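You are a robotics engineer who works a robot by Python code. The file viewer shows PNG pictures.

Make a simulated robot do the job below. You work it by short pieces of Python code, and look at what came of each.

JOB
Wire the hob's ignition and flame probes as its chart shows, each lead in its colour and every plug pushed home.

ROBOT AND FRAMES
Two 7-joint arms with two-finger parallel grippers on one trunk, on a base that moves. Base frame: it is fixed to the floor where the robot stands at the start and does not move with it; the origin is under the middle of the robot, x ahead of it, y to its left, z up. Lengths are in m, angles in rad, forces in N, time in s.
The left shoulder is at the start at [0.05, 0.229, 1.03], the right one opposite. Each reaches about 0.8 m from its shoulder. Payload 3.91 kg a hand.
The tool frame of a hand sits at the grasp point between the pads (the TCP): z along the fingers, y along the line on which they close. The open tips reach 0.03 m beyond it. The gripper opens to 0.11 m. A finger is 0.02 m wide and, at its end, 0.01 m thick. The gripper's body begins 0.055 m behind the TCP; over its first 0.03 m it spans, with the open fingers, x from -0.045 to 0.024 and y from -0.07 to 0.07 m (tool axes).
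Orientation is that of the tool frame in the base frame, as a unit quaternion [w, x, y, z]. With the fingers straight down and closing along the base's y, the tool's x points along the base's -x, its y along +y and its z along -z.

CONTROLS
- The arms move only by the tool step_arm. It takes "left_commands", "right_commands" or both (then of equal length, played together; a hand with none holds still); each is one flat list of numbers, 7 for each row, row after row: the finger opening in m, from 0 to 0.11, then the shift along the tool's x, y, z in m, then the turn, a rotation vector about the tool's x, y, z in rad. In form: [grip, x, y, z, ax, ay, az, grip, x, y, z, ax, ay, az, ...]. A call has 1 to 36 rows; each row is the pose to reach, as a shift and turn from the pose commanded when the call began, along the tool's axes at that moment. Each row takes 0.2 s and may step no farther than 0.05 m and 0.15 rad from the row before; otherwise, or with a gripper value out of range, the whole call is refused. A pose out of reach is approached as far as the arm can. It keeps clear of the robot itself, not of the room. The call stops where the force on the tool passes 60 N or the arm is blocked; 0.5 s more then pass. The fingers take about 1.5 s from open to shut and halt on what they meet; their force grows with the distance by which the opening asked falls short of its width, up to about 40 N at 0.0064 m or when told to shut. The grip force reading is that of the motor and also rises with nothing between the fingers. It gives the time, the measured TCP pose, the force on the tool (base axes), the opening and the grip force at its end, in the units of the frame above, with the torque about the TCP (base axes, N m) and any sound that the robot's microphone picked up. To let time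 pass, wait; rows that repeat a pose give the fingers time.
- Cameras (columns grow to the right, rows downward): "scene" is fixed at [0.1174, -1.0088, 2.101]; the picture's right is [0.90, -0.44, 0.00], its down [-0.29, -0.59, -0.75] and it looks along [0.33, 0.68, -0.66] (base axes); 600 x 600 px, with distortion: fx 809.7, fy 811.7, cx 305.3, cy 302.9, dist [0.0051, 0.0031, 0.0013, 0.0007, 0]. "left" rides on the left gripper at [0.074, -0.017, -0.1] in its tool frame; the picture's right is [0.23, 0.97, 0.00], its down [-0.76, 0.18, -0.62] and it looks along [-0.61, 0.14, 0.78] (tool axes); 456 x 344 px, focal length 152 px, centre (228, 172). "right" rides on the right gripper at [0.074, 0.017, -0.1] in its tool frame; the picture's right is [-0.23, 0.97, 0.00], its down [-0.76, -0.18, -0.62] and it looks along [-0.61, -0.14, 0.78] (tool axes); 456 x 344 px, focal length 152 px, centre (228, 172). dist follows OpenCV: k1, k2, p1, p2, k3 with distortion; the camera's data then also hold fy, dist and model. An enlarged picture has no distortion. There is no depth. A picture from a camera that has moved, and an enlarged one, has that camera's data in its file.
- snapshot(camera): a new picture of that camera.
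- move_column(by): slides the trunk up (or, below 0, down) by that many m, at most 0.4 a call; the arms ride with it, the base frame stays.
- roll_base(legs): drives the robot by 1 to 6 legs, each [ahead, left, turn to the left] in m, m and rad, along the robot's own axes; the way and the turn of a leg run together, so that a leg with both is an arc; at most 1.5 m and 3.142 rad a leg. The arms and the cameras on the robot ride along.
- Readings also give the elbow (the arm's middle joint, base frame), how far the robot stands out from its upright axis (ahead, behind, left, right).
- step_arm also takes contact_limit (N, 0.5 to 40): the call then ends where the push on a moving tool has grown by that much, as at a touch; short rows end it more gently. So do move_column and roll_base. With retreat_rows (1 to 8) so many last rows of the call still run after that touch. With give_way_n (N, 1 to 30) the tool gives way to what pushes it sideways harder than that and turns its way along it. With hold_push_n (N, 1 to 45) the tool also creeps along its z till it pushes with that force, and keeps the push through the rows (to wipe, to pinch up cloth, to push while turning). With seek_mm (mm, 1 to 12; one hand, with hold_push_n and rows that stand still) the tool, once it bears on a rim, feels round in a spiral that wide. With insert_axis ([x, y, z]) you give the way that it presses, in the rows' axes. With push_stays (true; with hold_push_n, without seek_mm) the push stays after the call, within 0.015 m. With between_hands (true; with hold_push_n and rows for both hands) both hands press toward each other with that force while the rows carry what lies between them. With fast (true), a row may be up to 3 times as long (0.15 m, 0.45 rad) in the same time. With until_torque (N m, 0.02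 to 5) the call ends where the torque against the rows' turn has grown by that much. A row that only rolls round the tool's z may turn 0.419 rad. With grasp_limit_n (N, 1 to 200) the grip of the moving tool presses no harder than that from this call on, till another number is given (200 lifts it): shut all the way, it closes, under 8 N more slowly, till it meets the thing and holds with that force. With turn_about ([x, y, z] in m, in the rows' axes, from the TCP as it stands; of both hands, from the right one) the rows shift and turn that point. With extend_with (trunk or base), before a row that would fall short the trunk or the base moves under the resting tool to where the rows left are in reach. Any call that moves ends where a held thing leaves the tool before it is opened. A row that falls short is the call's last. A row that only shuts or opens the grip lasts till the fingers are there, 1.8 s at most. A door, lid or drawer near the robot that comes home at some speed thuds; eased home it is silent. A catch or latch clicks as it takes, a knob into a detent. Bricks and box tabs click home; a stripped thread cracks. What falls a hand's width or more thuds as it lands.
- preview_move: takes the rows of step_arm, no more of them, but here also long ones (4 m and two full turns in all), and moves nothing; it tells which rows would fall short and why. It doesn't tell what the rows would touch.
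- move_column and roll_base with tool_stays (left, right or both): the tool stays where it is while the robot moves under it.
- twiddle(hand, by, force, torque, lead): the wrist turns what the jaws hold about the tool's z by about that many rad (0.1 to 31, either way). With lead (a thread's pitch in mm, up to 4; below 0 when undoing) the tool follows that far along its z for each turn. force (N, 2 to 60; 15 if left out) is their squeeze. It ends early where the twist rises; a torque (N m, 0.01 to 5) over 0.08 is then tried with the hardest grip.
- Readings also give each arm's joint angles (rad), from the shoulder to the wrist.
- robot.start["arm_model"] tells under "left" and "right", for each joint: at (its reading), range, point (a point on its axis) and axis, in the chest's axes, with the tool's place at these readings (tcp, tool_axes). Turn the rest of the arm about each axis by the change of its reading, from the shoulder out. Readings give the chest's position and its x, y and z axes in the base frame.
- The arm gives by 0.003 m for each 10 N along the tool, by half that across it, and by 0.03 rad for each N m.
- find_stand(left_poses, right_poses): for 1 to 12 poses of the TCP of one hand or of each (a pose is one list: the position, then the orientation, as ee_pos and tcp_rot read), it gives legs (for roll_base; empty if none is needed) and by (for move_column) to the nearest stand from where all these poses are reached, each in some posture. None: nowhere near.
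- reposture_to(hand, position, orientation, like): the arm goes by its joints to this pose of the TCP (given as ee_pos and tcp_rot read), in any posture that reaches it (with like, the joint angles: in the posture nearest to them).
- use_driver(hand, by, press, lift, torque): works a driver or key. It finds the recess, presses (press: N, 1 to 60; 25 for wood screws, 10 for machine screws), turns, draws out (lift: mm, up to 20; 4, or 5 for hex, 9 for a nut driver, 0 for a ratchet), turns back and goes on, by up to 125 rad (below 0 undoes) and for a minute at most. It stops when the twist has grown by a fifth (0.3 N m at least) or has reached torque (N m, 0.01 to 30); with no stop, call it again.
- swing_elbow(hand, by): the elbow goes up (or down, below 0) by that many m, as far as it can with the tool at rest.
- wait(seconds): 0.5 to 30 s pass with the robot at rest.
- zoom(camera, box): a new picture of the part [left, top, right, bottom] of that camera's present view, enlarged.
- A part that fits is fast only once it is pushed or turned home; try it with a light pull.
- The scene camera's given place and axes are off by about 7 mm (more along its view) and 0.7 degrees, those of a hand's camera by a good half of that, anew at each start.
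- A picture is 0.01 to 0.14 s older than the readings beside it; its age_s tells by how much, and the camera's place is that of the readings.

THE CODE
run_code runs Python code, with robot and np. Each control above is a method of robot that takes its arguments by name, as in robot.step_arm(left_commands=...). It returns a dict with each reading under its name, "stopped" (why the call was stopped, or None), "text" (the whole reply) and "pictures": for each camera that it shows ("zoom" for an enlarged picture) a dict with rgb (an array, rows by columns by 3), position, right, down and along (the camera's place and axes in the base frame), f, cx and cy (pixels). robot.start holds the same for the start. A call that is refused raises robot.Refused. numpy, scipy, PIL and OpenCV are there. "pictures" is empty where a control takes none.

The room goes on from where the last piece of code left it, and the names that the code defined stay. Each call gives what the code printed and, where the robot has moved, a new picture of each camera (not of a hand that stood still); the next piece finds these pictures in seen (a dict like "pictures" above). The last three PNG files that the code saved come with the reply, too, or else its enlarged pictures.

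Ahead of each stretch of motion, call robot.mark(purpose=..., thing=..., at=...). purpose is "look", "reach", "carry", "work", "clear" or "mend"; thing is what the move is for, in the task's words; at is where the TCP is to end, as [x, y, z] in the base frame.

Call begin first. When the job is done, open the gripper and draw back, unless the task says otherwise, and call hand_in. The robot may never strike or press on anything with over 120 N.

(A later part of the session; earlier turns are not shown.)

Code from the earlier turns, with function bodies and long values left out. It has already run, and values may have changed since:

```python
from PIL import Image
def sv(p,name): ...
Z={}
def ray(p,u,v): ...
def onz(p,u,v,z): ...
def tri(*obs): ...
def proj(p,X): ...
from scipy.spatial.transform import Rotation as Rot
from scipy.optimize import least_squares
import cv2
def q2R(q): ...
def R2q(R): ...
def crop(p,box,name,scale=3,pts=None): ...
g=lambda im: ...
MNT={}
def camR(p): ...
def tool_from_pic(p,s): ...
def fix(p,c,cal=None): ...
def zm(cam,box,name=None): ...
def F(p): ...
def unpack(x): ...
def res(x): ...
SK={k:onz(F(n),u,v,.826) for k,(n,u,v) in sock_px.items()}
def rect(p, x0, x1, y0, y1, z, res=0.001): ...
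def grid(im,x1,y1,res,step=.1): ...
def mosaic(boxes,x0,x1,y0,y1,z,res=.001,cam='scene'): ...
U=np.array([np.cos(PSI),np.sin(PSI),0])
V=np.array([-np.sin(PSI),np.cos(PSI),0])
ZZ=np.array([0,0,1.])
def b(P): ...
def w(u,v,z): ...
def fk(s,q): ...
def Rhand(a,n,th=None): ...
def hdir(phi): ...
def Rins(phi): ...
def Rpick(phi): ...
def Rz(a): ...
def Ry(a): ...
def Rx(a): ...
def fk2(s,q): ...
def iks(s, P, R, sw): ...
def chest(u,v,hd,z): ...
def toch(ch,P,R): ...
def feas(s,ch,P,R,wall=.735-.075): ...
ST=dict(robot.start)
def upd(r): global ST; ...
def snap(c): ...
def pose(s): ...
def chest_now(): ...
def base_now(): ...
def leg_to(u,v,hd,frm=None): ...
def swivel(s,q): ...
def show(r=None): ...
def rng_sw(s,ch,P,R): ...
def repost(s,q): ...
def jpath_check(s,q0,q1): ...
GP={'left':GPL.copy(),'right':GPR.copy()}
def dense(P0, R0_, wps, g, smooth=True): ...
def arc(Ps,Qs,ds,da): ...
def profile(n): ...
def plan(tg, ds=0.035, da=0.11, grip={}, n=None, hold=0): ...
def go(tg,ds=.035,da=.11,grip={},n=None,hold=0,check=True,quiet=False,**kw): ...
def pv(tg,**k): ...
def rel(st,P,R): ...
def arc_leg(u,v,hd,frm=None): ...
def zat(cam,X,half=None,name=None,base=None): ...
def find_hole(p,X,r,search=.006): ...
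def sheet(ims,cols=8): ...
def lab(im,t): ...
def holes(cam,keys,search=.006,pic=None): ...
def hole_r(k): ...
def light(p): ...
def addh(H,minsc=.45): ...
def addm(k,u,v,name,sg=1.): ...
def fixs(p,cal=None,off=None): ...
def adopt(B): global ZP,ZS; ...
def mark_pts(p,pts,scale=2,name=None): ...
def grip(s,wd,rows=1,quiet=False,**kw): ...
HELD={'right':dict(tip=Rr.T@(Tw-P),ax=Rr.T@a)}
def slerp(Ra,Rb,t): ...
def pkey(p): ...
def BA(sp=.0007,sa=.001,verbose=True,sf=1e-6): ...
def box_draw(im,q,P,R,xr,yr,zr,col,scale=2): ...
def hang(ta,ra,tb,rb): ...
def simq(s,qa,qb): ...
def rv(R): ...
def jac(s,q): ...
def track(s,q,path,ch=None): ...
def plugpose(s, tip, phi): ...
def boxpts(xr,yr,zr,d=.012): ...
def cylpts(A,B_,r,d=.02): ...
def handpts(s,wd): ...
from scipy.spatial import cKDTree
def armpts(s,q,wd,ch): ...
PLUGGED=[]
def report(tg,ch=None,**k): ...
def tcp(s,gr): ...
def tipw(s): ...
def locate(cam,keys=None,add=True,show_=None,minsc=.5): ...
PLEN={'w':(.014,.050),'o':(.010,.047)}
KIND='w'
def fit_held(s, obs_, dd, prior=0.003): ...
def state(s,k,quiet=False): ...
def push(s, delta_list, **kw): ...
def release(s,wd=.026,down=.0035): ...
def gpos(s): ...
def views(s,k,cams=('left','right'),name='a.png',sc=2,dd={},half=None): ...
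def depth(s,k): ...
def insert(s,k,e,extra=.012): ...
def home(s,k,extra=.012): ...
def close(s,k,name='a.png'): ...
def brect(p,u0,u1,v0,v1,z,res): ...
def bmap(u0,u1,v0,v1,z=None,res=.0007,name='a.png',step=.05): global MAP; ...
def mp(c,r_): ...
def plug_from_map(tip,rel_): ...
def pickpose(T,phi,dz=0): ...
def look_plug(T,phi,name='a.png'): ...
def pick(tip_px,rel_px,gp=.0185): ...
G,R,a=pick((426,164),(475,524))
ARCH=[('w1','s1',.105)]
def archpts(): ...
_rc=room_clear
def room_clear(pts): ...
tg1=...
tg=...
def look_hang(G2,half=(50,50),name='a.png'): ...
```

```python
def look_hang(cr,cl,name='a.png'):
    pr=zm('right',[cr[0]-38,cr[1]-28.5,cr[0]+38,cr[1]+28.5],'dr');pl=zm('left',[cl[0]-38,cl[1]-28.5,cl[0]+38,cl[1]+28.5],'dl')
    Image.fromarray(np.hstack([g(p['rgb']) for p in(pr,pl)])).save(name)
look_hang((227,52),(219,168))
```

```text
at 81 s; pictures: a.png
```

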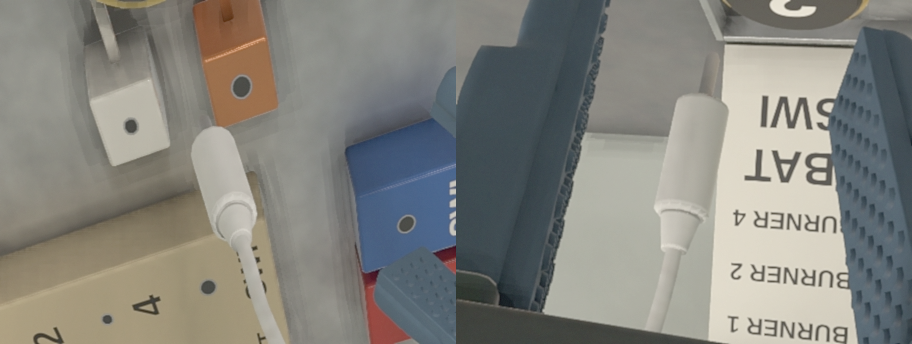

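```python
from scipy.spatial import ConvexHull
from scipy.ndimage import map_coordinates,gaussian_filter1d
PROF={'w':[[(0,.0009),(.002,.00175),(.0145,.00175)],[(.014,.006),(.0146,.0065),(.0404,.0065),(.041,.006)],[(.0405,.0045),(.050,.003)]]}
def basis(a):
    e1=np.cross(a,[.31,.83,.46]);e1/=np.linalg.norm(e1);return np.column_stack([a,e1,np.cross(a,e1)])
def projn(q,X_):
    d=X_-q['position'];z=d@q['along'];return np.c_[q['cx']+q['f']*(d@q['right'])/z,q['cy']+q['f']*(d@q['down'])/z]
def contour(q,T,Bm,step=3):
    an=np.linspace(0,2*np.pi,40,endpoint=False);H=[];out=[]
    for seg in PROF[KIND]:
        L=np.vstack([np.c_[np.full(40,-s_),r_*np.cos(an),r_*np.sin(an)] for s_,r_ in seg]);uv=projn(q,T+L@Bm.T);h=ConvexHull(uv);H.append((L,uv,h))
    for i,(L,uv,h) in enumerate(H):
        vs=np.r_[h.vertices,h.vertices[0]];c=np.r_[0,np.cumsum(np.linalg.norm(np.diff(uv[vs],axis=0),axis=1))]
        for t in np.arange(0,c[-1],step):
            j=min(np.searchsorted(c,t,'right')-1,len(vs)-2);f=(t-c[j])/(c[j+1]-c[j]+1e-9);l=L[vs[j]]*(1-f)+L[vs[j+1]]*f;p_=uv[vs[j]]*(1-f)+uv[vs[j+1]]*f
            e=uv[vs[j+1]]-uv[vs[j]];n=np.array([e[1],-e[0]])/(np.linalg.norm(e)+1e-9)
            if any((H[k][2].equations@np.r_[p_,1]).max()<1 for k in range(3) if k!=i and not(i==1 and k==0)): continue
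            out.append(np.r_[l,n,i])
    return np.array(out)
def finger_mask(q,shape,dd):
    # fingers of both hands as seen in q
    ms=[]
    for s in('left','right'):
        P,R=POSES[s];P=P+dd.get(s,0);wd=ST[s+'_gripper_width']/2+.0006
        for sg in(-1,1):
            for xr,t_,zr in(((-.0102,.0102),.0105,(.005,.0302)),((-.011,.011),.018,(-.06,.011))):
                ms.append((P,R,np.array([xr[0],min(sg*wd,sg*(wd+t_)),zr[0]]),np.array([xr[1],max(sg*wd,sg*(wd+t_)),zr[1]])))
        ms.append((P,R,np.array([-.026,-.058,-.11]),np.array([.025,.058,-.054])))
    return ms
def occluded(q,Xs,boxes):
    o=q['position'];hit=np.zeros(len(Xs),bool)
    for P,R,lo,hi in boxes:
        ol=R.T@(o-P);d=(Xs-P)@R-ol;t1=(lo-.0004-ol)/(d+1e-12);t2=(hi+.0004-ol)/(d+1e-12);tn=np.minimum(t1,t2).max(1);tf=np.maximum(t1,t2).min(1)
        hit|=(tn<tf)&(tn<1)&(tn>0)
    return hit
def fit_plug(pics,T,a,dd={},prior=None,ks=(10,7,5,3,2.5,2.5),name='a.png',sc=1.5):
    global POSES;POSES={s:pose(s) for s in('left','right')}
    Q=[]
    for p in pics:
        p=Z[p] if isinstance(p,str) else p;q=F(p);q['position']=q['position']+dd.get(p['cam'],0);q['g']=cv2.GaussianBlur(255*(p['rgb']/255.)**.6,(0,0),.8);Q.append(q)
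    boxes=finger_mask(None,None,dd)
    for k in ks:
        Bm=basis(a);M=[]
        for q in Q:
            C=contour(q,T,Bm);Xs=T+C[:,:3]@Bm.T;uv=projn(q,Xs);H_,W_=q['g'].shape[:2]
            ok=~occluded(q,Xs,boxes)&(uv[:,0]>k+2)&(uv[:,0]<W_-k-2)&(uv[:,1]>k+2)&(uv[:,1]<H_-k-2);C=C[ok];uv=uv[ok]
            if not len(C): continue
            ts=np.arange(-k-1,k+1.01,.25);pp=uv[:,None]+ts[None,:,None]*C[:,None,3:5]-.5
            I=np.stack([map_coordinates(q['g'][...,c],[pp[...,1],pp[...,0]],order=1) for c in range(3)],-1)
            G_=np.linalg.norm(gaussian_filter1d(I,2,axis=1,order=1),axis=2)*4;Gw=np.minimum(G_,25+G_*.05)*np.exp(-ts**2/(2*(k*.9)**2));j=Gw.argmax(1)
            jj=np.array([max(0,x-4)+G_[i,max(0,x-4):x+5].argmax() for i,x in enumerate(j)]);st=G_[np.arange(len(jj)),jj]
            M.append((q,C,uv+ts[jj][:,None]*C[:,3:5],np.clip((st-2)/8,0,1)))
        def mk(x):
            R_=Rot.from_rotvec(Bm[:,1]*x[3]+Bm[:,2]*x[4]).as_matrix()@Bm;return T+x[:3],R_
        def rs(x):
            T_,R_=mk(x);r=[wt*((projn(q,T_+C[:,:3]@R_.T)-e)*C[:,3:5]).sum(1)/2 for q,C,e,wt in M]
            return np.concatenate(r+[x[:3]/.004,x[3:]/.15])
        def cost(x):
            r=rs(x);c=max(.5,k/6);r[:-5]=np.sign(r[:-5])*c*np.sqrt(np.log1p((r[:-5]/c)**2))
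            if prior: T_,R_=mk(x);r=np.r_[r,prior(T_,R_[:,0])]
            return r
        so=least_squares(cost,np.zeros(5),x_scale=[.001]*3+[.03]*2);T,R_=mk(so.x);a=R_[:,0]
    r=rs(so.x)[:-5]*2;sd=np.sqrt(np.diag(np.linalg.inv(so.jac.T@so.jac)))
    print('plug tip',b(T),'axis',b(a).round(3),'inliers %d/%d'%((abs(r)<1.2).sum(),len(r)),'sd',(sd[:3]*1000).round(2),np.degrees(sd[3:]).round(1))
    ims=[]
    for q in Q:
        im=cv2.resize(q['g'].astype(np.uint8),None,fx=sc,fy=sc,interpolation=cv2.INTER_CUBIC);C=contour(q,T,basis(a),5);Xs=T+C[:,:3]@basis(a).T
        for (u,v),oc in zip(projn(q,Xs)*sc,occluded(q,Xs,boxes)): cv2.circle(im,(int(u),int(v)),1,(255,0,255) if oc else (0,255,0),-1)
        c_=projn(q,(T-.025*a)[None])[0]*sc;x0=int(np.clip(c_[0]-130*sc,0,im.shape[1]-260*sc));y0=int(np.clip(c_[1]-172*sc,0,im.shape[0]-344*sc));ims.append(im[y0:y0+int(344*sc),x0:x0+int(260*sc)])
    if name: Image.fromarray(np.hstack(ims)).save(name)
    return T,a
T2,a2=hang((F('dr'),205,113),(F('dr'),240,240),(F('dl'),257,56),(F('dl'),217,250))
dd={c:locate(c) for c in('left','right')}
T2,a2=fit_plug(['dr','dl'],T2,a2,dd)
```

```text
tip [0.8257 0.3401 0.9166] [0.0001 0.0001] relief [0.8222 0.3393 0.9655] [0.0007 0.0007] L 0.049 axis [ 0.0728  0.0176 -0.9972]
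left located by [('bat', 0.8), ('swi', 1.0), ('o3', 1.6), ('w3', 1.7), ('o1', 1.7), ('s2', 0.2), ('s3', 0.3), ('s4', 0.4), ('sbat', 0.1), ('sswi', 0.5), ('o2', 1.3), ('w4', 1.3), ('w2', 1.2), ('o4', 1.1)] shift mm [ 0.73 -0.46  0.46]
right located by [('C', 1.3), ('swi', 0.3), ('o3', 0.2), ('w3', 0.2), ('o1', 0.2), ('s2', 0.3), ('s3', 0.3), ('s4', 0.2), ('sbat', 0.1), ('sswi', 0.1), ('o2', 0.3), ('w4', 0.3), ('w2', 0.8), ('o4', 0.4)] shift mm [ 0.5  -0.62 -0.86]
plug tip [0.8268 0.34   0.9166] axis [ 0.081  0.028 -0.996] inliers 206/279 sd [0.2  0.12 0.12] [0.2 0.4]
at 81 s; pictures: a.png
```

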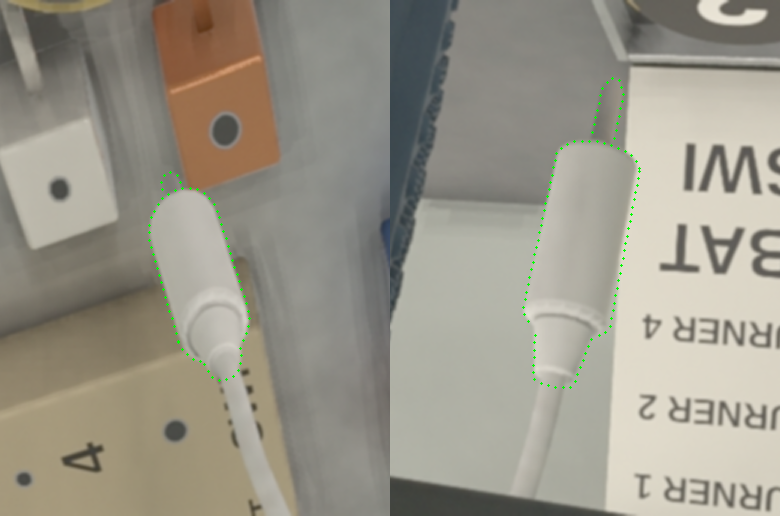

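```python
pr=zm('right',[180,40,320,146],'cr');ps=zat('scene',T2+.11*ZZ,name='cs')
ims=[]
for p in(pr,ps):
    im=mark_pts(p,[T2+ZZ*h for h in np.arange(0,.26,.025)],scale=1.5 if p is pr else 1);ims.append(cv2.copyMakeBorder(im,0,600-im.shape[0],0,0,0))
Image.fromarray(np.hstack(ims)).save('a.png')
```

```text
at 81 s; pictures: a.png
```

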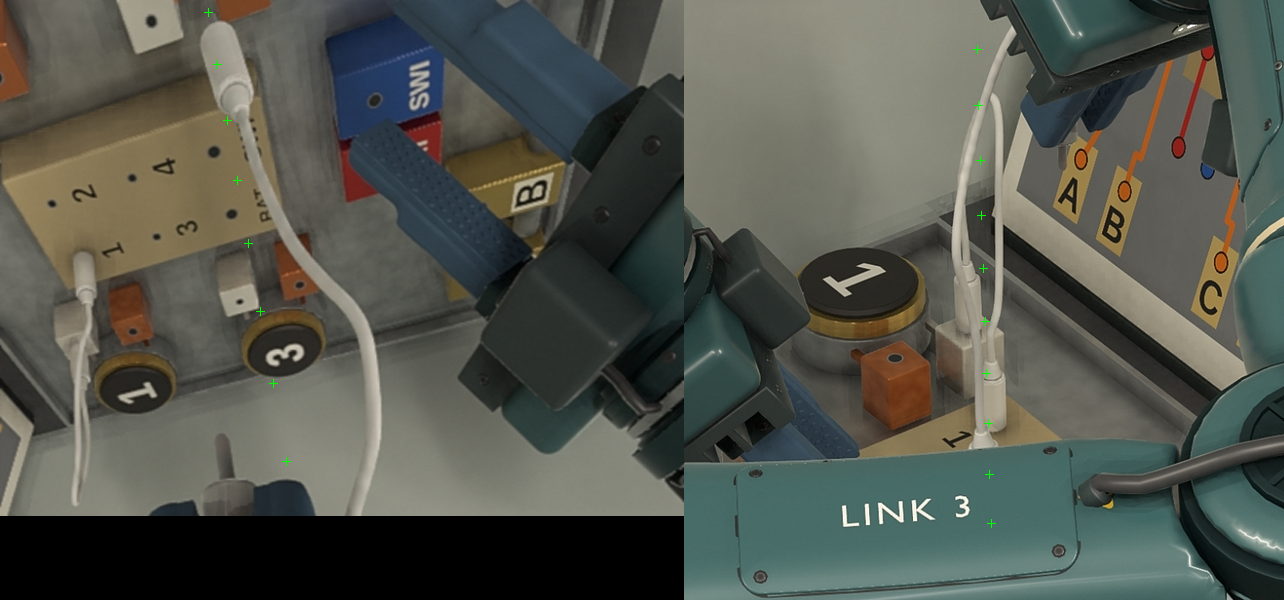

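```python
def take_pose(T2,a2,phi,ang=36,dd={},gp=.0195):
    h=hdir(phi);n=h-a2*(h@a2);n/=np.linalg.norm(n);return T2-a2*(PLEN[KIND][0]+gp)-dd.get('left',0),Rhand(a2,n,np.radians(90-ang))
G2,RL=take_pose(T2,a2,150,36,dd)
tg={'left':[(G2+.03*hdir(150),RL),(G2,RL)]};report(tg,ds=.018)
r=go(tg,ds=.018,quiet=True)
def relook(T2,a2,prior=None,name='a.png',cams=('right','left')):
    global dd
    dd={c:locate(c) for c in('left','right')}
    ps=[zat(c,T2-.025*a2,half=50 if c=='left' else None,name='d'+c[0]) for c in cams];ps=[p for p in ps if p is not None]
    T2,a2=fit_plug(ps,T2,a2,dd,prior=prior,name=name);P,R=pose('left');t=R.T@(T2-P-dd['left']);ax=R.T@a2
    print('in left hand: tip',(t*1000).round(1),'angle %.1f'%np.degrees(np.arctan2(ax[0],ax[2])),'ay %.3f'%ax[1],'grip pt',((t-ax*(PLEN[KIND][0]+.0195))*1000).round(1));return T2,a2,t,ax
T2,a2,t,ax=relook(T2,a2)
```

```text
every row is in reach
left rows 6 {'wall': 0.084, 'chart': 0.258, 'bench': 0.153, 'hob': 0.108, 'plugs': 0.187, 'arch': 0.177} q end [ 0.58 -0.06 -0.75  1.76  0.25 -1.53  0.13] sw 20 margin 0.29
arm-arm [0.117, 0.112, 0.106, 0.097, 0.088, 0.084]
left located by [('o1', 3.0), ('s2', 0.4), ('s3', 0.7), ('s4', 0.1), ('sbat', 0.1), ('sswi', 1.4), ('o2', 0.3), ('w4', 0.8), ('w2', 0.6), ('o4', 2.1)] shift mm [0.98 0.59 0.46]
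right located by [('C', 1.2), ('bat', 0.2), ('w3', 0.1), ('o1', 0.2), ('s2', 0.3), ('s3', 0.3), ('s4', 0.2), ('o2', 0.2), ('w4', 0.4), ('w2', 0.6)] shift mm [ 0.47 -0.61 -0.84]
plug tip [0.8261 0.3396 0.9162] axis [ 0.072  0.034 -0.997] inliers 182/278 sd [0.21 0.11 0.13] [0.2 0.4]
in left hand: tip [20.4 -0.9 45.9] angle 36.8 ay 0.009 grip pt [ 0.3 -1.2 19.1]
at 83 s; pictures: scene, left, a.png
```

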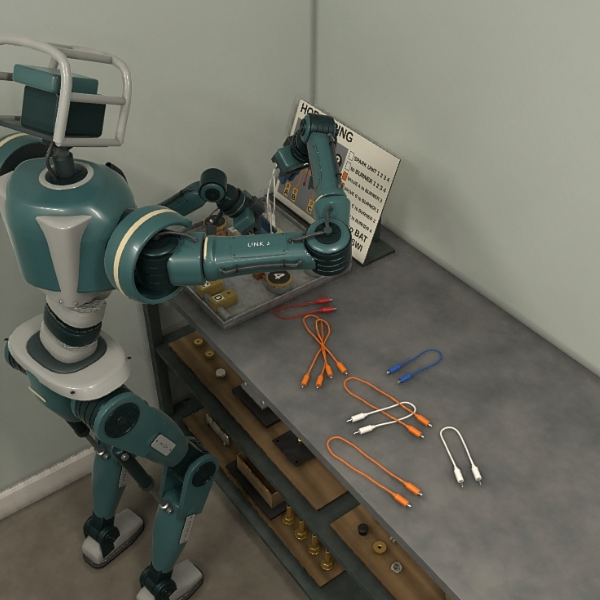

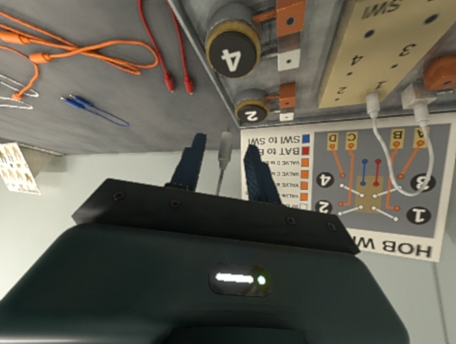

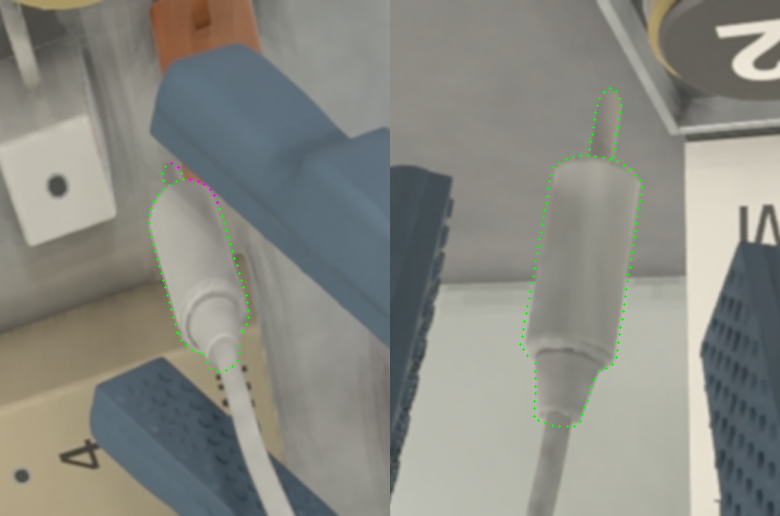

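```python
def take(t,ax):
    r=grip('left',0.,quiet=True);print('width',r['left_gripper_width'],r['left_grip_force'])
    t=t.copy();ax=ax.copy();t[1]=0;ax[1]=0;HELD['left']=dict(tip=t,ax=ax/np.linalg.norm(ax))
take(t,ax)
def held_prior(s,sp=.0015,sa=.04):
    P,R=pose(s);P=P+dd.get(s,0);h=HELD[s]
    def f(T,a):
        t=R.T@(T-P);ax=R.T@a;gp=t-.033*ax
        return np.r_[(t-h['tip'])[[0,2]]/sp,gp[1]/.0003,ax[1]/.012,(np.arctan2(ax[0],ax[2])-np.arctan2(h['ax'][0],h['ax'][2]))/sa]
    return f
def fit_hand(s,cams=('left','right'),name='a.png',sp=.0015,sa=.04,ks=(8,6,4,3,2.5,2.5)):
    T,a=tipw(s);T=T+dd[s];ps=[zat(c,T-.022*a-dd[c],half=48 if np.linalg.norm(pose(c)[0]-T)<.13 else None,name='v'+c[0]) for c in cams];ps=[p for p in ps if p is not None]
    T,a=fit_plug(ps,T,a,dd,prior=held_prior(s,sp,sa),name=name,ks=ks);P,R=pose(s);t=R.T@(T-P-dd[s]);ax=R.T@a;h=HELD[s]
    print(s,'held tip',(t*1000).round(1),'was',(h['tip']*1000).round(1),'angle %.1f was %.1f'%tuple(np.degrees(np.arctan2(x[0],x[2])) for x in(ax,h['ax'])),'ay %.3f'%ax[1]);HELD[s]=dict(tip=t,ax=ax);return T,a
def visible(cam,gr_cam,s,gr):
    # share of s's held plug axis that cam sees when the hands stand at these grip poses
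    global POSES;POSES={cam:(gr_cam[0]-gr_cam[1]@GP[cam],gr_cam[1]),s:(gr[0]-gr[1]@GP[s],gr[1])}
    P,R=POSES[cam];q=dict(position=P+R@MNT[cam][0],f=152.1,cx=228,cy=172);q['right'],q['down'],q['along']=(R@MNT[cam][1]).T
    P,R=POSES[s];Xs=np.array([P+R@(HELD[s]['tip']-x*HELD[s]['ax']) for x in(-.005,0,.007,.014,.02,.045,.05)]);uv=projn(q,Xs)
    return (~occluded(q,Xs,finger_mask(None,None,{}))&(uv[:,0]>5)&(uv[:,0]<450)&(uv[:,1]>3)&(uv[:,1]<185)).astype(int)
L_=plugpose('left',SK['s2']+.006*ZZ,180);R_=plugpose('right',SK['w2']+.05*ZZ+.015*U-.01*V,272)
print(visible('right',R_,'left',L_),visible('left',L_,'right',R_))
tg={'left':[plugpose('left',SK['s2']+.06*ZZ-.04*U-.02*V,172),plugpose('left',SK['s2']+.025*ZZ,180),L_],'right':[(w(.90,.28,1.07),Rins(270)),(w(.97,.34,.96),Rins(272)),R_]}
report(tg,ds=.03)
```

```text
width 0.0105 39.7
[1 1 1 0 0 0 1] [1 1 1 1 0 0 0]
every row is in reach
left rows 13 {'wall': 0.085, 'chart': 0.128, 'bench': 0.069, 'hob': 0.024, 'plugs': 0.019, 'arch': 0.02} q end [ 0.7  -0.09 -0.56  1.17  0.07 -1.21  0.37] sw 17 margin 0.32
right rows 13 {'wall': 0.339, 'chart': 0.072, 'bench': 0.114, 'hob': 0.068, 'plugs': 0.126, 'arch': 0.123} q end [ 1.35  0.04 -1.36  0.18  1.95 -1.24 -1.42] sw 77 margin 0.15
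arm-arm [0.087, 0.088, 0.094, 0.101, 0.103, 0.097, 0.093, 0.091, 0.088, 0.081, 0.07, 0.064, 0.064]
span [0.19, 0.18, 0.18, 0.18, 0.17, 0.16, 0.15, 0.15, 0.14, 0.13, 0.12, 0.11, 0.1]
at 84 s; pictures: scene, left
```

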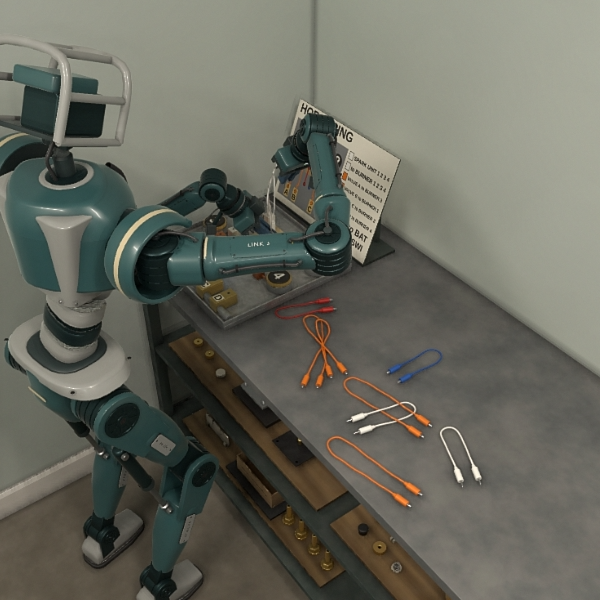

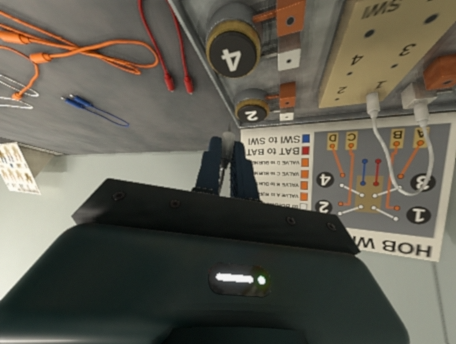

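```python
R_=plugpose('right',SK['w2']+.035*ZZ,248)
print(visible('right',R_,'left',L_),visible('left',L_,'right',R_))
tg={'left':[plugpose('left',SK['s2']+.06*ZZ-.04*U-.02*V,172),plugpose('left',SK['s2']+.025*ZZ,180),L_],'right':[(w(.90,.28,1.07),Rins(265)),(w(.965,.35,.96),Rins(254)),R_]}
report(tg,ds=.03)
robot.mark(purpose='carry',thing='white lead to spark unit 2 and burner 2',at=tcp('left',L_))
r=go(tg,ds=.03,quiet=True)
dd={c:locate(c) for c in('left','right')}
T,a=fit_hand('left');print('left tip-socket',(b(T-SK['s2'])*1000).round(2));T,a=fit_hand('right',name='b.png')
```

```text
[1 1 1 0 0 0 0] [1 1 1 1 1 0 0]
every row is in reach
left rows 13 {'wall': 0.085, 'chart': 0.128, 'bench': 0.069, 'hob': 0.024, 'plugs': 0.019, 'arch': 0.02} q end [ 0.7  -0.09 -0.56  1.17  0.07 -1.21  0.37] sw 17 margin 0.32
right rows 13 {'wall': 0.324, 'chart': 0.103, 'bench': 0.099, 'hob': 0.053, 'plugs': 0.104, 'arch': 0.104} q end [ 1.29  0.38 -1.51  0.98  1.65 -0.83 -0.49] sw 85 margin 0.70
arm-arm [0.087, 0.088, 0.094, 0.1, 0.098, 0.092, 0.087, 0.082, 0.075, 0.063, 0.047, 0.034, 0.028]
span [0.19, 0.18, 0.18, 0.18, 0.17, 0.16, 0.15, 0.14, 0.13, 0.11, 0.1, 0.09, 0.08]
left located by [('o1', 0.6), ('s2', 0.1), ('s3', 0.2), ('s4', 0.6), ('o2', 0.6), ('w2', 0.4)] shift mm [0.42 0.3  0.53]
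right located by [('w3', 1.6), ('s2', 0.1), ('s3', 0.6), ('s4', 0.1), ('sbat', 0.7), ('sswi', 0.3), ('o2', 1.3), ('w4', 0.8), ('w2', 1.1)] shift mm [-0.02  1.63 -1.55]
plug tip [0.9439 0.4656 0.8305] axis [ 0.017  0.009 -1.   ] inliers 122/140 sd [0.24 0.16 0.13] [0.4 0.5]
left held tip [19.9 -0.  46.9] was [20.4  0.  45.9] angle 35.9 was 36.8 ay 0.005
left tip-socket [2.55 0.66 5.68]
plug tip [0.9779 0.394  0.8592] axis [ 0.006  0.001 -1.   ] inliers 136/164 sd [0.11 0.1  0.09] [0.4 0.3]
right held tip [12.8  0.  51.5] was [13.1  0.  51.5] angle 35.1 was 35.2 ay -0.006
at 87 s; pictures: scene, right, left, a.png, b.png
```

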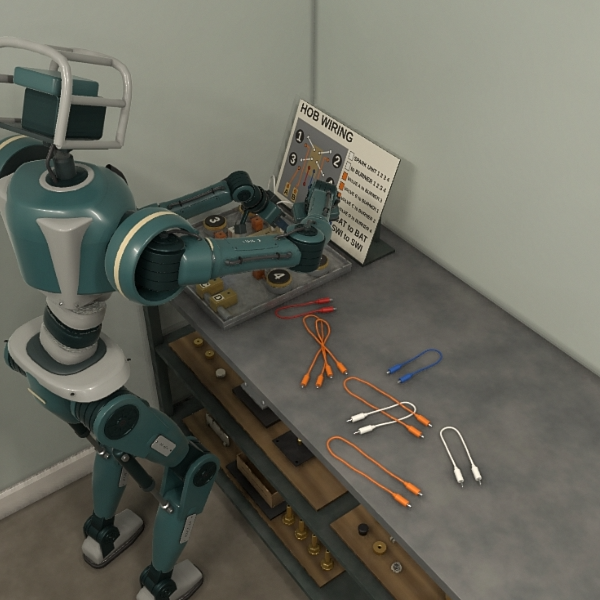

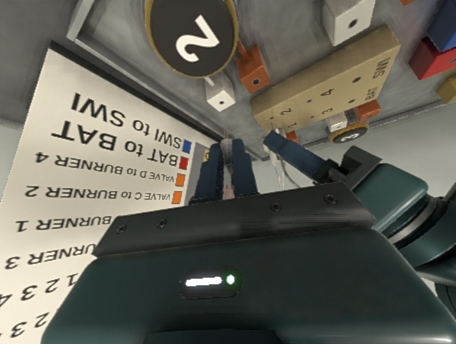

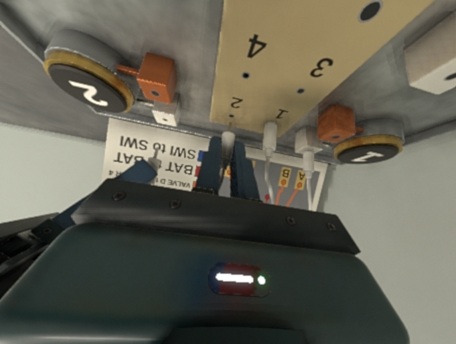

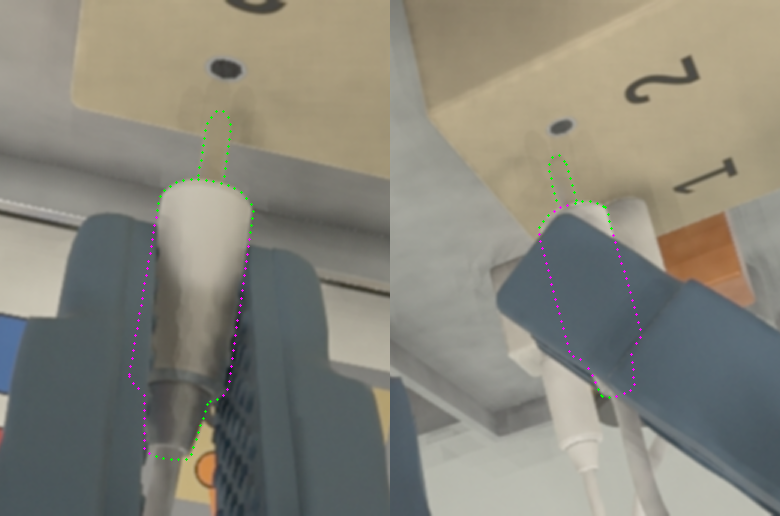

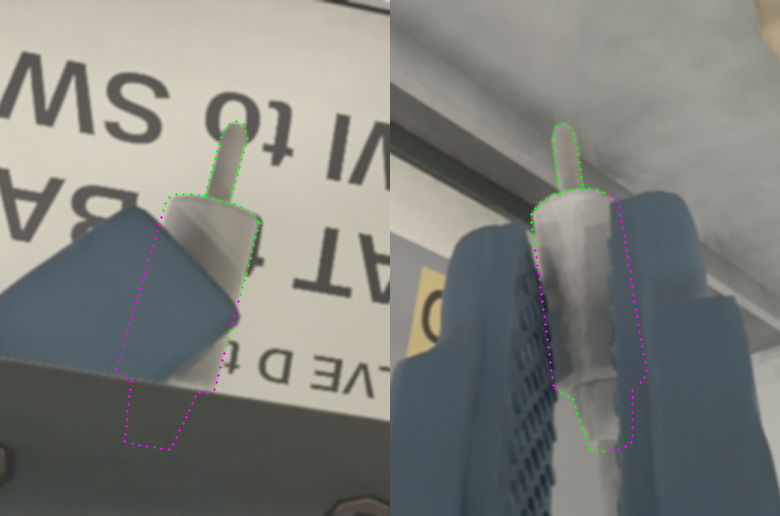

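```python
import io,contextlib
def quiet(f,*a,**k):
    with contextlib.redirect_stdout(io.StringIO()): return f(*a,**k)
def err(s,k):
    d=quiet(locate,s,[x for x in SK if x!=k] if tipw(s)[0][2]-ZS<.004 else None);dd[s]=d;e=tipw(s)[0]+d-SK[k];print(s,k,'tip-socket mm',(b(e)*1000).round(2));return e
def seat(s,k):
    e=err(s,k)
    for i in range(2):
        if np.linalg.norm(e[:2])<(.0009 if i==0 else .0012) and e[2]<.008: break
        robot.mark(purpose='work',thing='plug into socket '+k,at=(pose(s)[0]-e-ZZ*PLEN[KIND][0]).tolist())
        d=-e+ZZ*(.003 if i==0 else .002);n=max(1,int(np.ceil(np.linalg.norm(d)/.008)));quiet(push,s,[d*(j+1)/n for j in range(n)]);e=err(s,k)
    return insert(s,k,e,extra=.011)
ok=seat('left','s2');close('left','s2')
```

```text
left s2 tip-socket mm [2.55 0.66 5.68]
left s2 tip-socket mm [-0.26 -0.74  3.5 ]
stopped: None | F [ 2.2 -1.   4.2] T [-0.06, -0.11, -0.01] w 0.0106 {}
depth mm 7.4 None
stopped: None | F [-1.5  0.5 15.7] T [0.03, 0.03, 0.02] w 0.0106 {'heard': 'snap'}
depth mm 14.3 snap
stopped: None | F [ 5.  -2.6  0.3] T [-0.05, -0.17, -0.02] w 0.0106 {}
after pull: depth mm 16.0 None
at 93 s; pictures: scene, left, a.png
```

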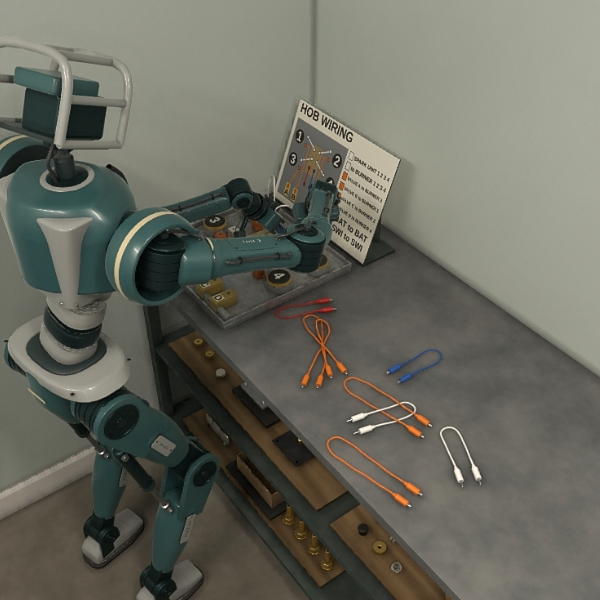

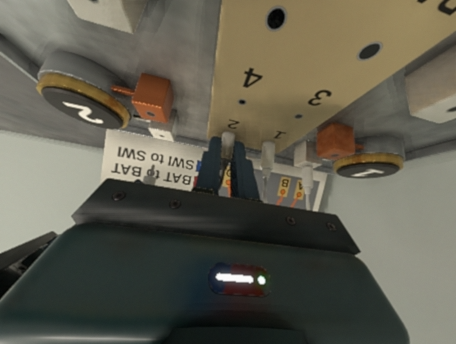

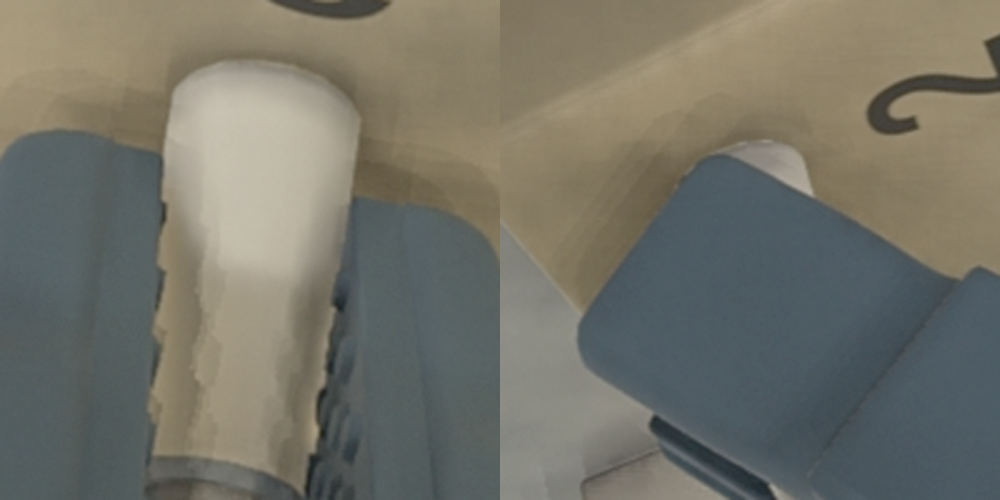

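```python
def tug(s,k):
    f=ST[s+'_contact_force'][2]
    if f>-1.3:
        up=min(.005,(f+3)/1400);r=push(s,[ZZ*up]*4);f=r[s+'_contact_force'][2]
    dp=depth(s,k);print('pull %.1f N depth %.1f'%(f,dp*1000));return f<-1 and dp>PLEN[KIND][0]-.0028
def letgo(s,k,wd=.026):
    P,R=pose(s);robot.mark(purpose='clear',thing='plug in socket '+k,at=(P-.05*R[:,2]).tolist())
    release(s,wd,float(np.clip((1-ST[s+'_contact_force'][2])/1400,0,.006)));PLUGGED.append(k)
if tug('left','s2'):
    letgo('left','s2')
    G_,R_=gpos('left')
    tg={'left':[(G_-.035*R_[:,2],R_),(w(.85,.47,.92),Rins(175))],'right':[plugpose('right',SK['w2']+.004*ZZ-dd['right'],248)]}
    report(tg,ds=.018);r=go(tg,ds=.018,quiet=True)
    dd={c:quiet(locate,c) for c in('left','right')};T,a=fit_hand('right');e=err('right','w2')
```

```text
stopped: None | F [ 4.2 -2.9 -0.2] T [-0.03, -0.16, -0.01] w 0.0106 {}
pull -0.2 N depth 14.4
at 93 s; pictures: scene
```

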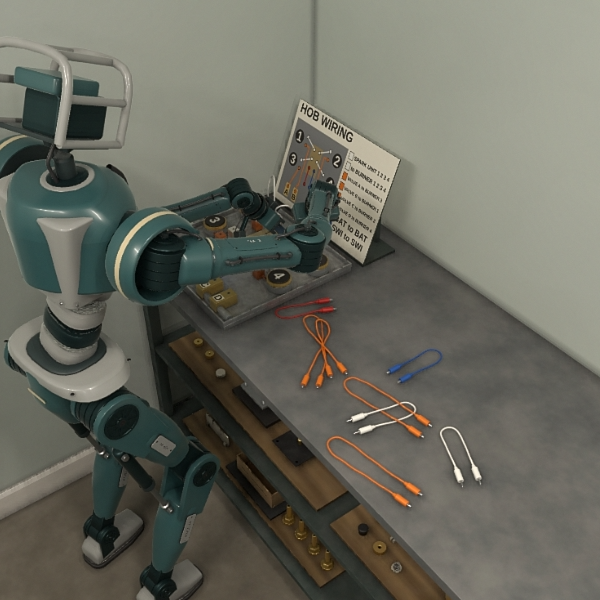

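```python
r=push('left',[ZZ*.0025+.0015*U-.001*V]*4);print(depth('left','s2'));close('left','s2')
```

```text
stopped: None | F [-2.9  0.4 -1.7] T [-0.04, 0.19, -0.03] w 0.0106 {}
0.010494170806871539
at 95 s; pictures: scene, left, a.png
```

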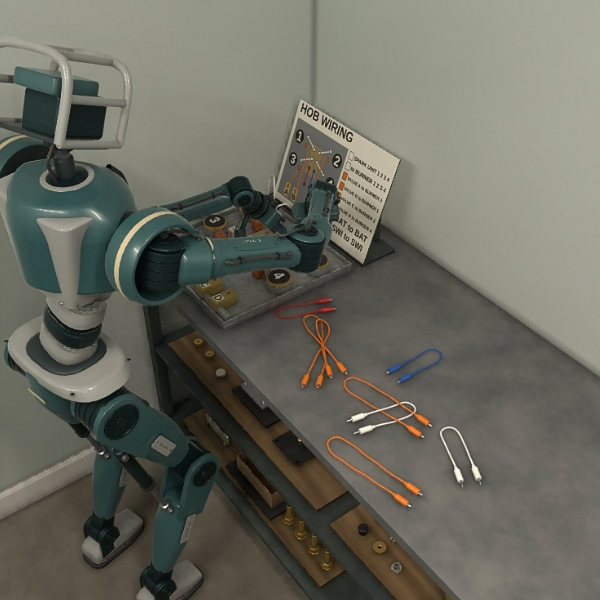

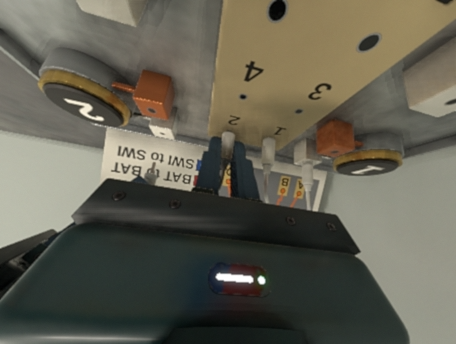

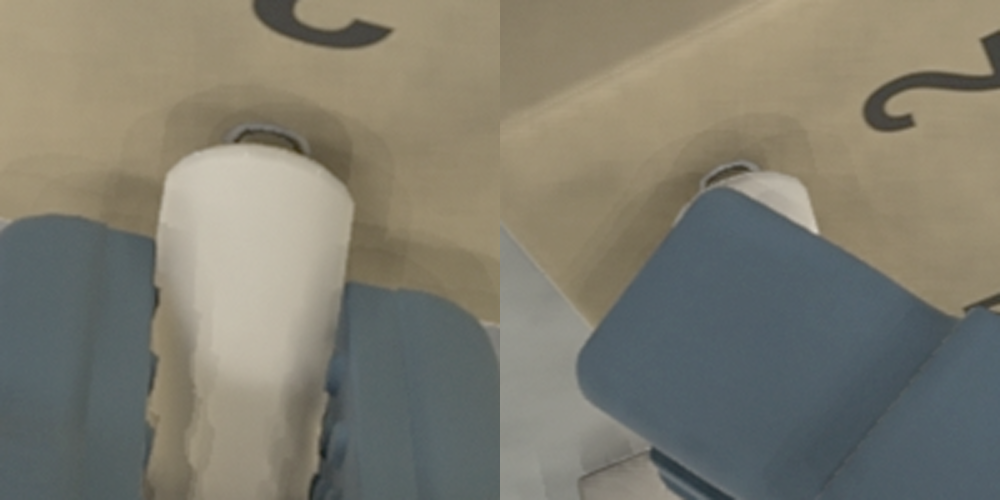

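```python
robot.mark(purpose='mend',thing='white plug in spark unit 2',at=(pose('left')[0]+.013*ZZ).tolist())
r=push('left',[ZZ*z-.0006*U for z in(.004,.008,.012,.013)]);print(r.get('heard'))
dd={c:quiet(locate,c) for c in('left','right')};T,a=fit_hand('left');e=err('left','s2')
```

```text
stopped: None | F [-0.6 -1.   0.2] T [0.02, -0.01, 0.0] w 0.0106 {'heard': 'pop'}
pop
plug tip [0.9416 0.465  0.831 ] axis [ 0.02  0.01 -1.  ] inliers 121/139 sd [0.26 0.17 0.14] [0.5 0.5]
left held tip [19.8 -0.  46.8] was [19.9 -0.  46.9] angle 35.6 was 35.9 ay 0.006
left s2 tip-socket mm [0.16 0.04 6.16]
at 96 s; pictures: scene, left, a.png
```

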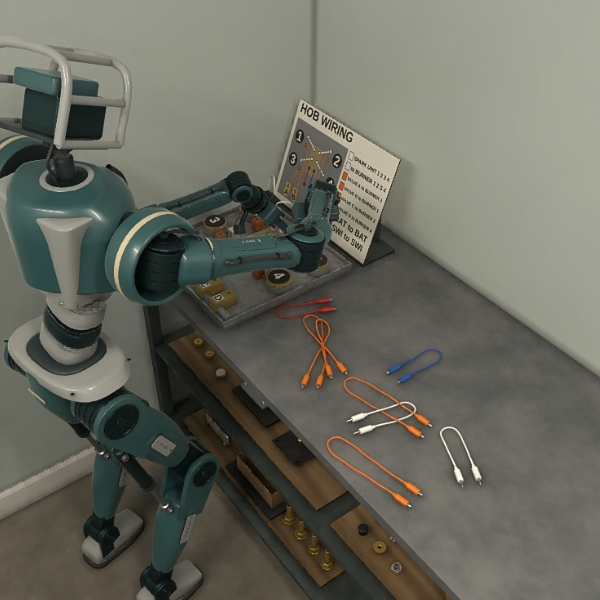

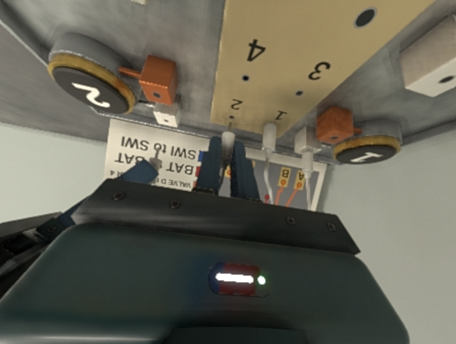

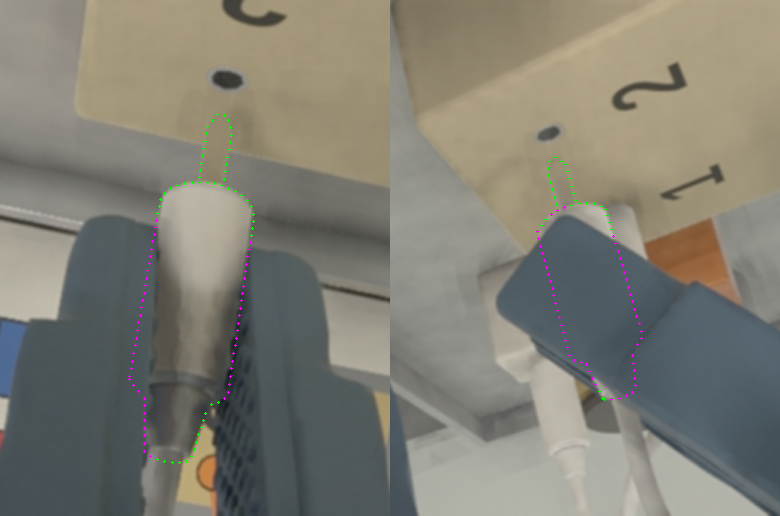

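```python
def depth(s,k):
    d=quiet(locate,s,[x for x in SK if x!=k],add=False);e=tipw(s)[0]+d-SK[k];LAST['e']=e;return -e[2]
LAST={}
robot.mark(purpose='work',thing='white plug into spark unit 2',at=(pose('left')[0]-.02*ZZ).tolist())
r=push('left',[-ZZ*z for z in np.arange(.002,.0181,.002)],contact_limit=8);print(depth('left','s2'),b(LAST['e'])*1000,r.get('heard'))
r=push('left',[-ZZ*z for z in np.arange(.002,.0161,.002)],contact_limit=24);print(depth('left','s2'),b(LAST['e'])*1000,r.get('heard'))
r=push('left',[ZZ*z for z in (.005,.01,.012,.012,.012,.012)]);print(depth('left','s2'),b(LAST['e'])*1000,r.get('heard'))
close('left','s2')
```

```text
stopped: None | F [-2.2  0.5  5.2] T [0.04, -0.02, 0.0] w 0.0108 {}
0.008151331221606606 [ 0.1819  0.1481 -8.1513] None
stopped: None | F [-5.2  4.  21.6] T [0.13, 0.13, 0.05] w 0.0109 {'heard': 'snap'}
0.013871438723754181 [  0.3051   0.1987 -13.8714] snap
stopped: None | F [0.4 0.2 3.5] T [0.02, -0.03, -0.02] w 0.0109 {}
0.013954576954623987 [  0.1951   0.1733 -13.9546] None
at 101 s; pictures: scene, left, a.png
```

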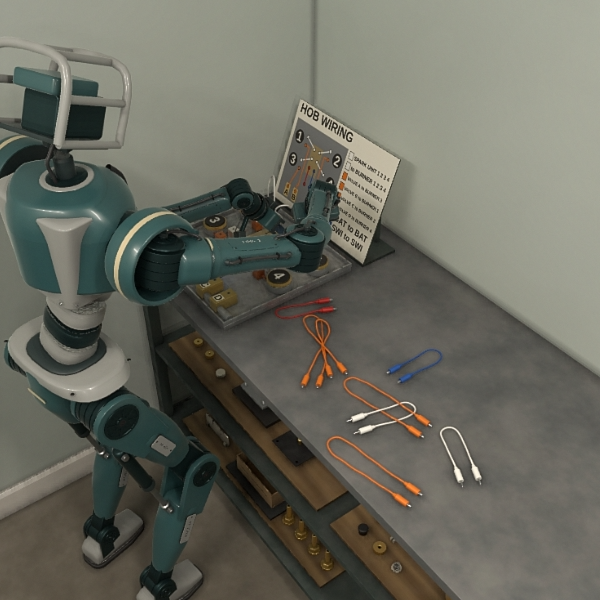

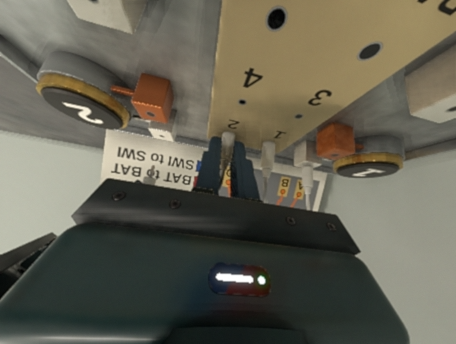

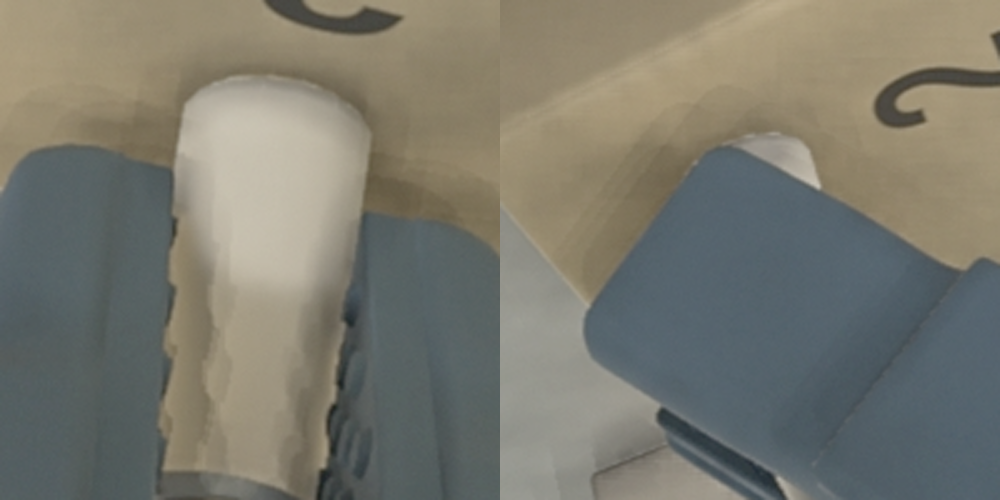

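```python
r=push('left',[ZZ*z for z in (.002,.004,.004,.004,.004,.004)]);print(depth('left','s2'),b(LAST['e'])*1000,r.get('heard'))
```

```text
stopped: None | F [-0.  -1.3 -2. ] T [-0.03, 0.09, 0.0] w 0.0109 {}
0.013932353600047631 [  0.1806   0.1827 -13.9324] None
at 103 s; pictures: scene, 753_zoom.png, 754_zoom.png, 755_zoom.png
```

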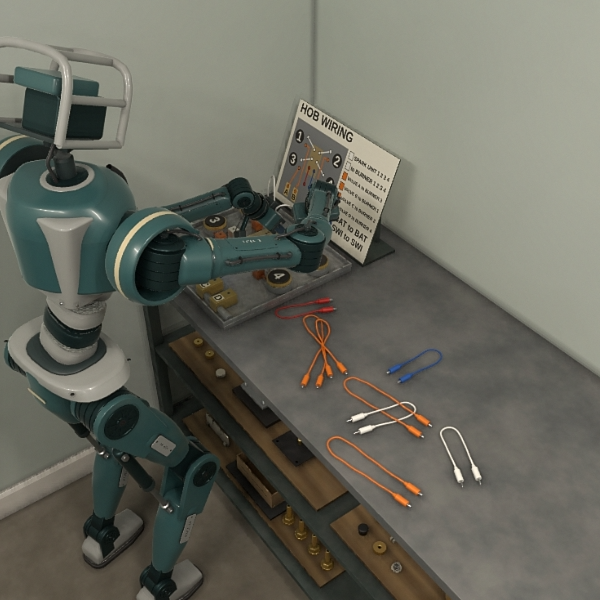

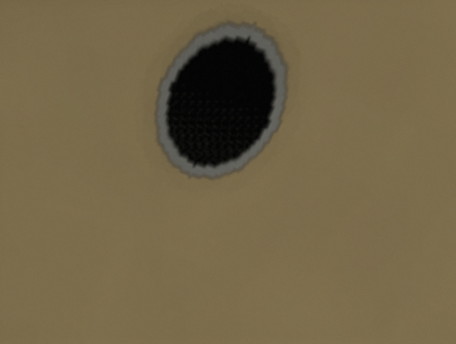

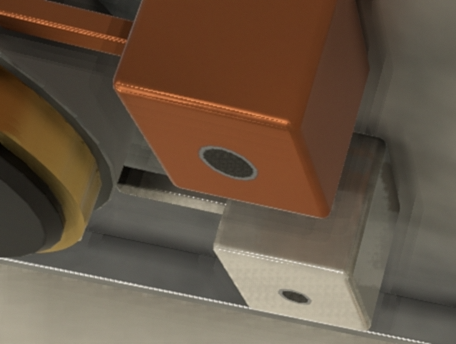

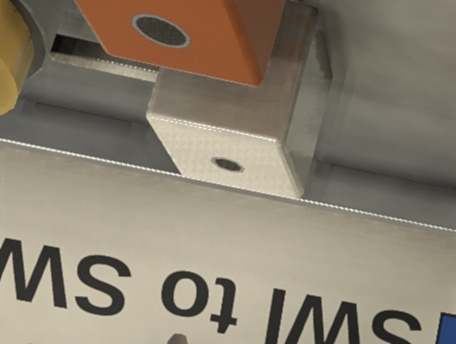

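```python
def letgo(s,k,wd=.026):
    P,R=pose(s);robot.mark(purpose='clear',thing='plug in socket '+k,at=(P-.05*R[:,2]).tolist())
    release(s,wd,float(np.clip((3-ST[s+'_contact_force'][2])/1500,0,.006)));PLUGGED.append(k)
def insert(s,k,e,extra=.0125):
    pl=PLEN[KIND][0];lat=-e*[1,1,0];d1=pl-.003
    robot.mark(purpose='work',thing='plug into socket '+k,at=(pose(s)[0]+lat-ZZ*(e[2]+pl)).tolist())
    n=int(np.ceil((e[2]+d1)/.002))
    r=push(s,[lat-ZZ*min(.001,max(0,e[2]-.003))]+[lat-ZZ*z for z in np.linspace(0,e[2]+d1,n+1)[1:]],contact_limit=8)
    dp=depth(s,k);print('depth mm %.1f'%(dp*1000),(b(LAST['e'])*1000).round(1),r.get('heard'));h0=r.get('heard')
    if dp<.0025: print('ON THE RIM');return False
    return home(s,k,dp,extra,h0)
def home(s,k,dp,extra=.0125,h0=None):
    pl=PLEN[KIND][0];f0=ST[s+'_contact_force'][2];tot=pl-dp-max(f0,0)/1500+extra
    r=push(s,[-ZZ*z for z in np.linspace(0,tot,int(tot/.002)+2)[1:]],contact_limit=25);h=r.get('heard') or h0
    d1=depth(s,k);f=r[s+'_contact_force'][2];print('depth mm %.1f'%(d1*1000),(b(LAST['e'])*1000).round(1),h)
    if d1<pl-.001 or not h: print('NOT HOME');return False
    up=min((extra if r['stopped'] is None else 1)+.001,(f+2)/1550)
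    r=push(s,[ZZ*z for z in (up*.4,up*.8,up,up,up,up)]);f=r[s+'_contact_force'][2]
    if f>-.8:
        up=min(.004,(f+2)/1500);r=push(s,[ZZ*up]*5);f=r[s+'_contact_force'][2]
    d2=depth(s,k);print('pull %.1f N: depth mm %.1f'%(f,d2*1000),r.get('heard'));return d2>d1-.0005 and f<-.5
def seat(s,k):
    e=err(s,k)
    for i in range(2):
        if np.linalg.norm(e[:2])<(.0009 if i==0 else .0012) and e[2]<.008: break
        robot.mark(purpose='work',thing='plug into socket '+k,at=(pose(s)[0]-e-ZZ*PLEN[KIND][0]).tolist())
        d=-e+ZZ*(.003 if i==0 else .002);n=max(1,int(np.ceil(np.linalg.norm(d)/.008)));quiet(push,s,[d*(j+1)/n for j in range(n)]);e=err(s,k)
    ok=insert(s,k,e);print('HOLDS' if ok else 'CHECK');return ok
letgo('left','s2')
G_,R_=gpos('left')
tg={'left':[(G_-.035*R_[:,2],R_),(w(.85,.47,.92),Rins(175))],'right':[plugpose('right',SK['w2']+.004*ZZ-dd['right'],248)]}
report(tg,ds=.018)
```

```text
released None 0.0261 [-0.3, 0.3, 0.4] None
every row is in reach
left rows 9 {'wall': 0.07, 'chart': 0.126, 'bench': 0.053, 'hob': 0.007, 'plugs': 0.004, 'arch': 0.013} q end [ 0.54  0.03 -0.54  1.72  0.14 -1.58  0.3 ] sw 17 margin 0.31
right rows 9 {'wall': 0.325, 'chart': 0.093, 'bench': 0.069, 'hob': 0.023, 'plugs': 0.059, 'arch': 0.105} q end [ 1.25  0.35 -1.51  0.92  1.67 -0.8  -0.55] sw 85 margin 0.75
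arm-arm [0.036, 0.034, 0.034, 0.041, 0.055, 0.07, 0.074, 0.08, 0.083]
span [0.09, 0.09, 0.09, 0.1, 0.11, 0.13, 0.14, 0.15, 0.16]
at 105 s; pictures: scene, left
```

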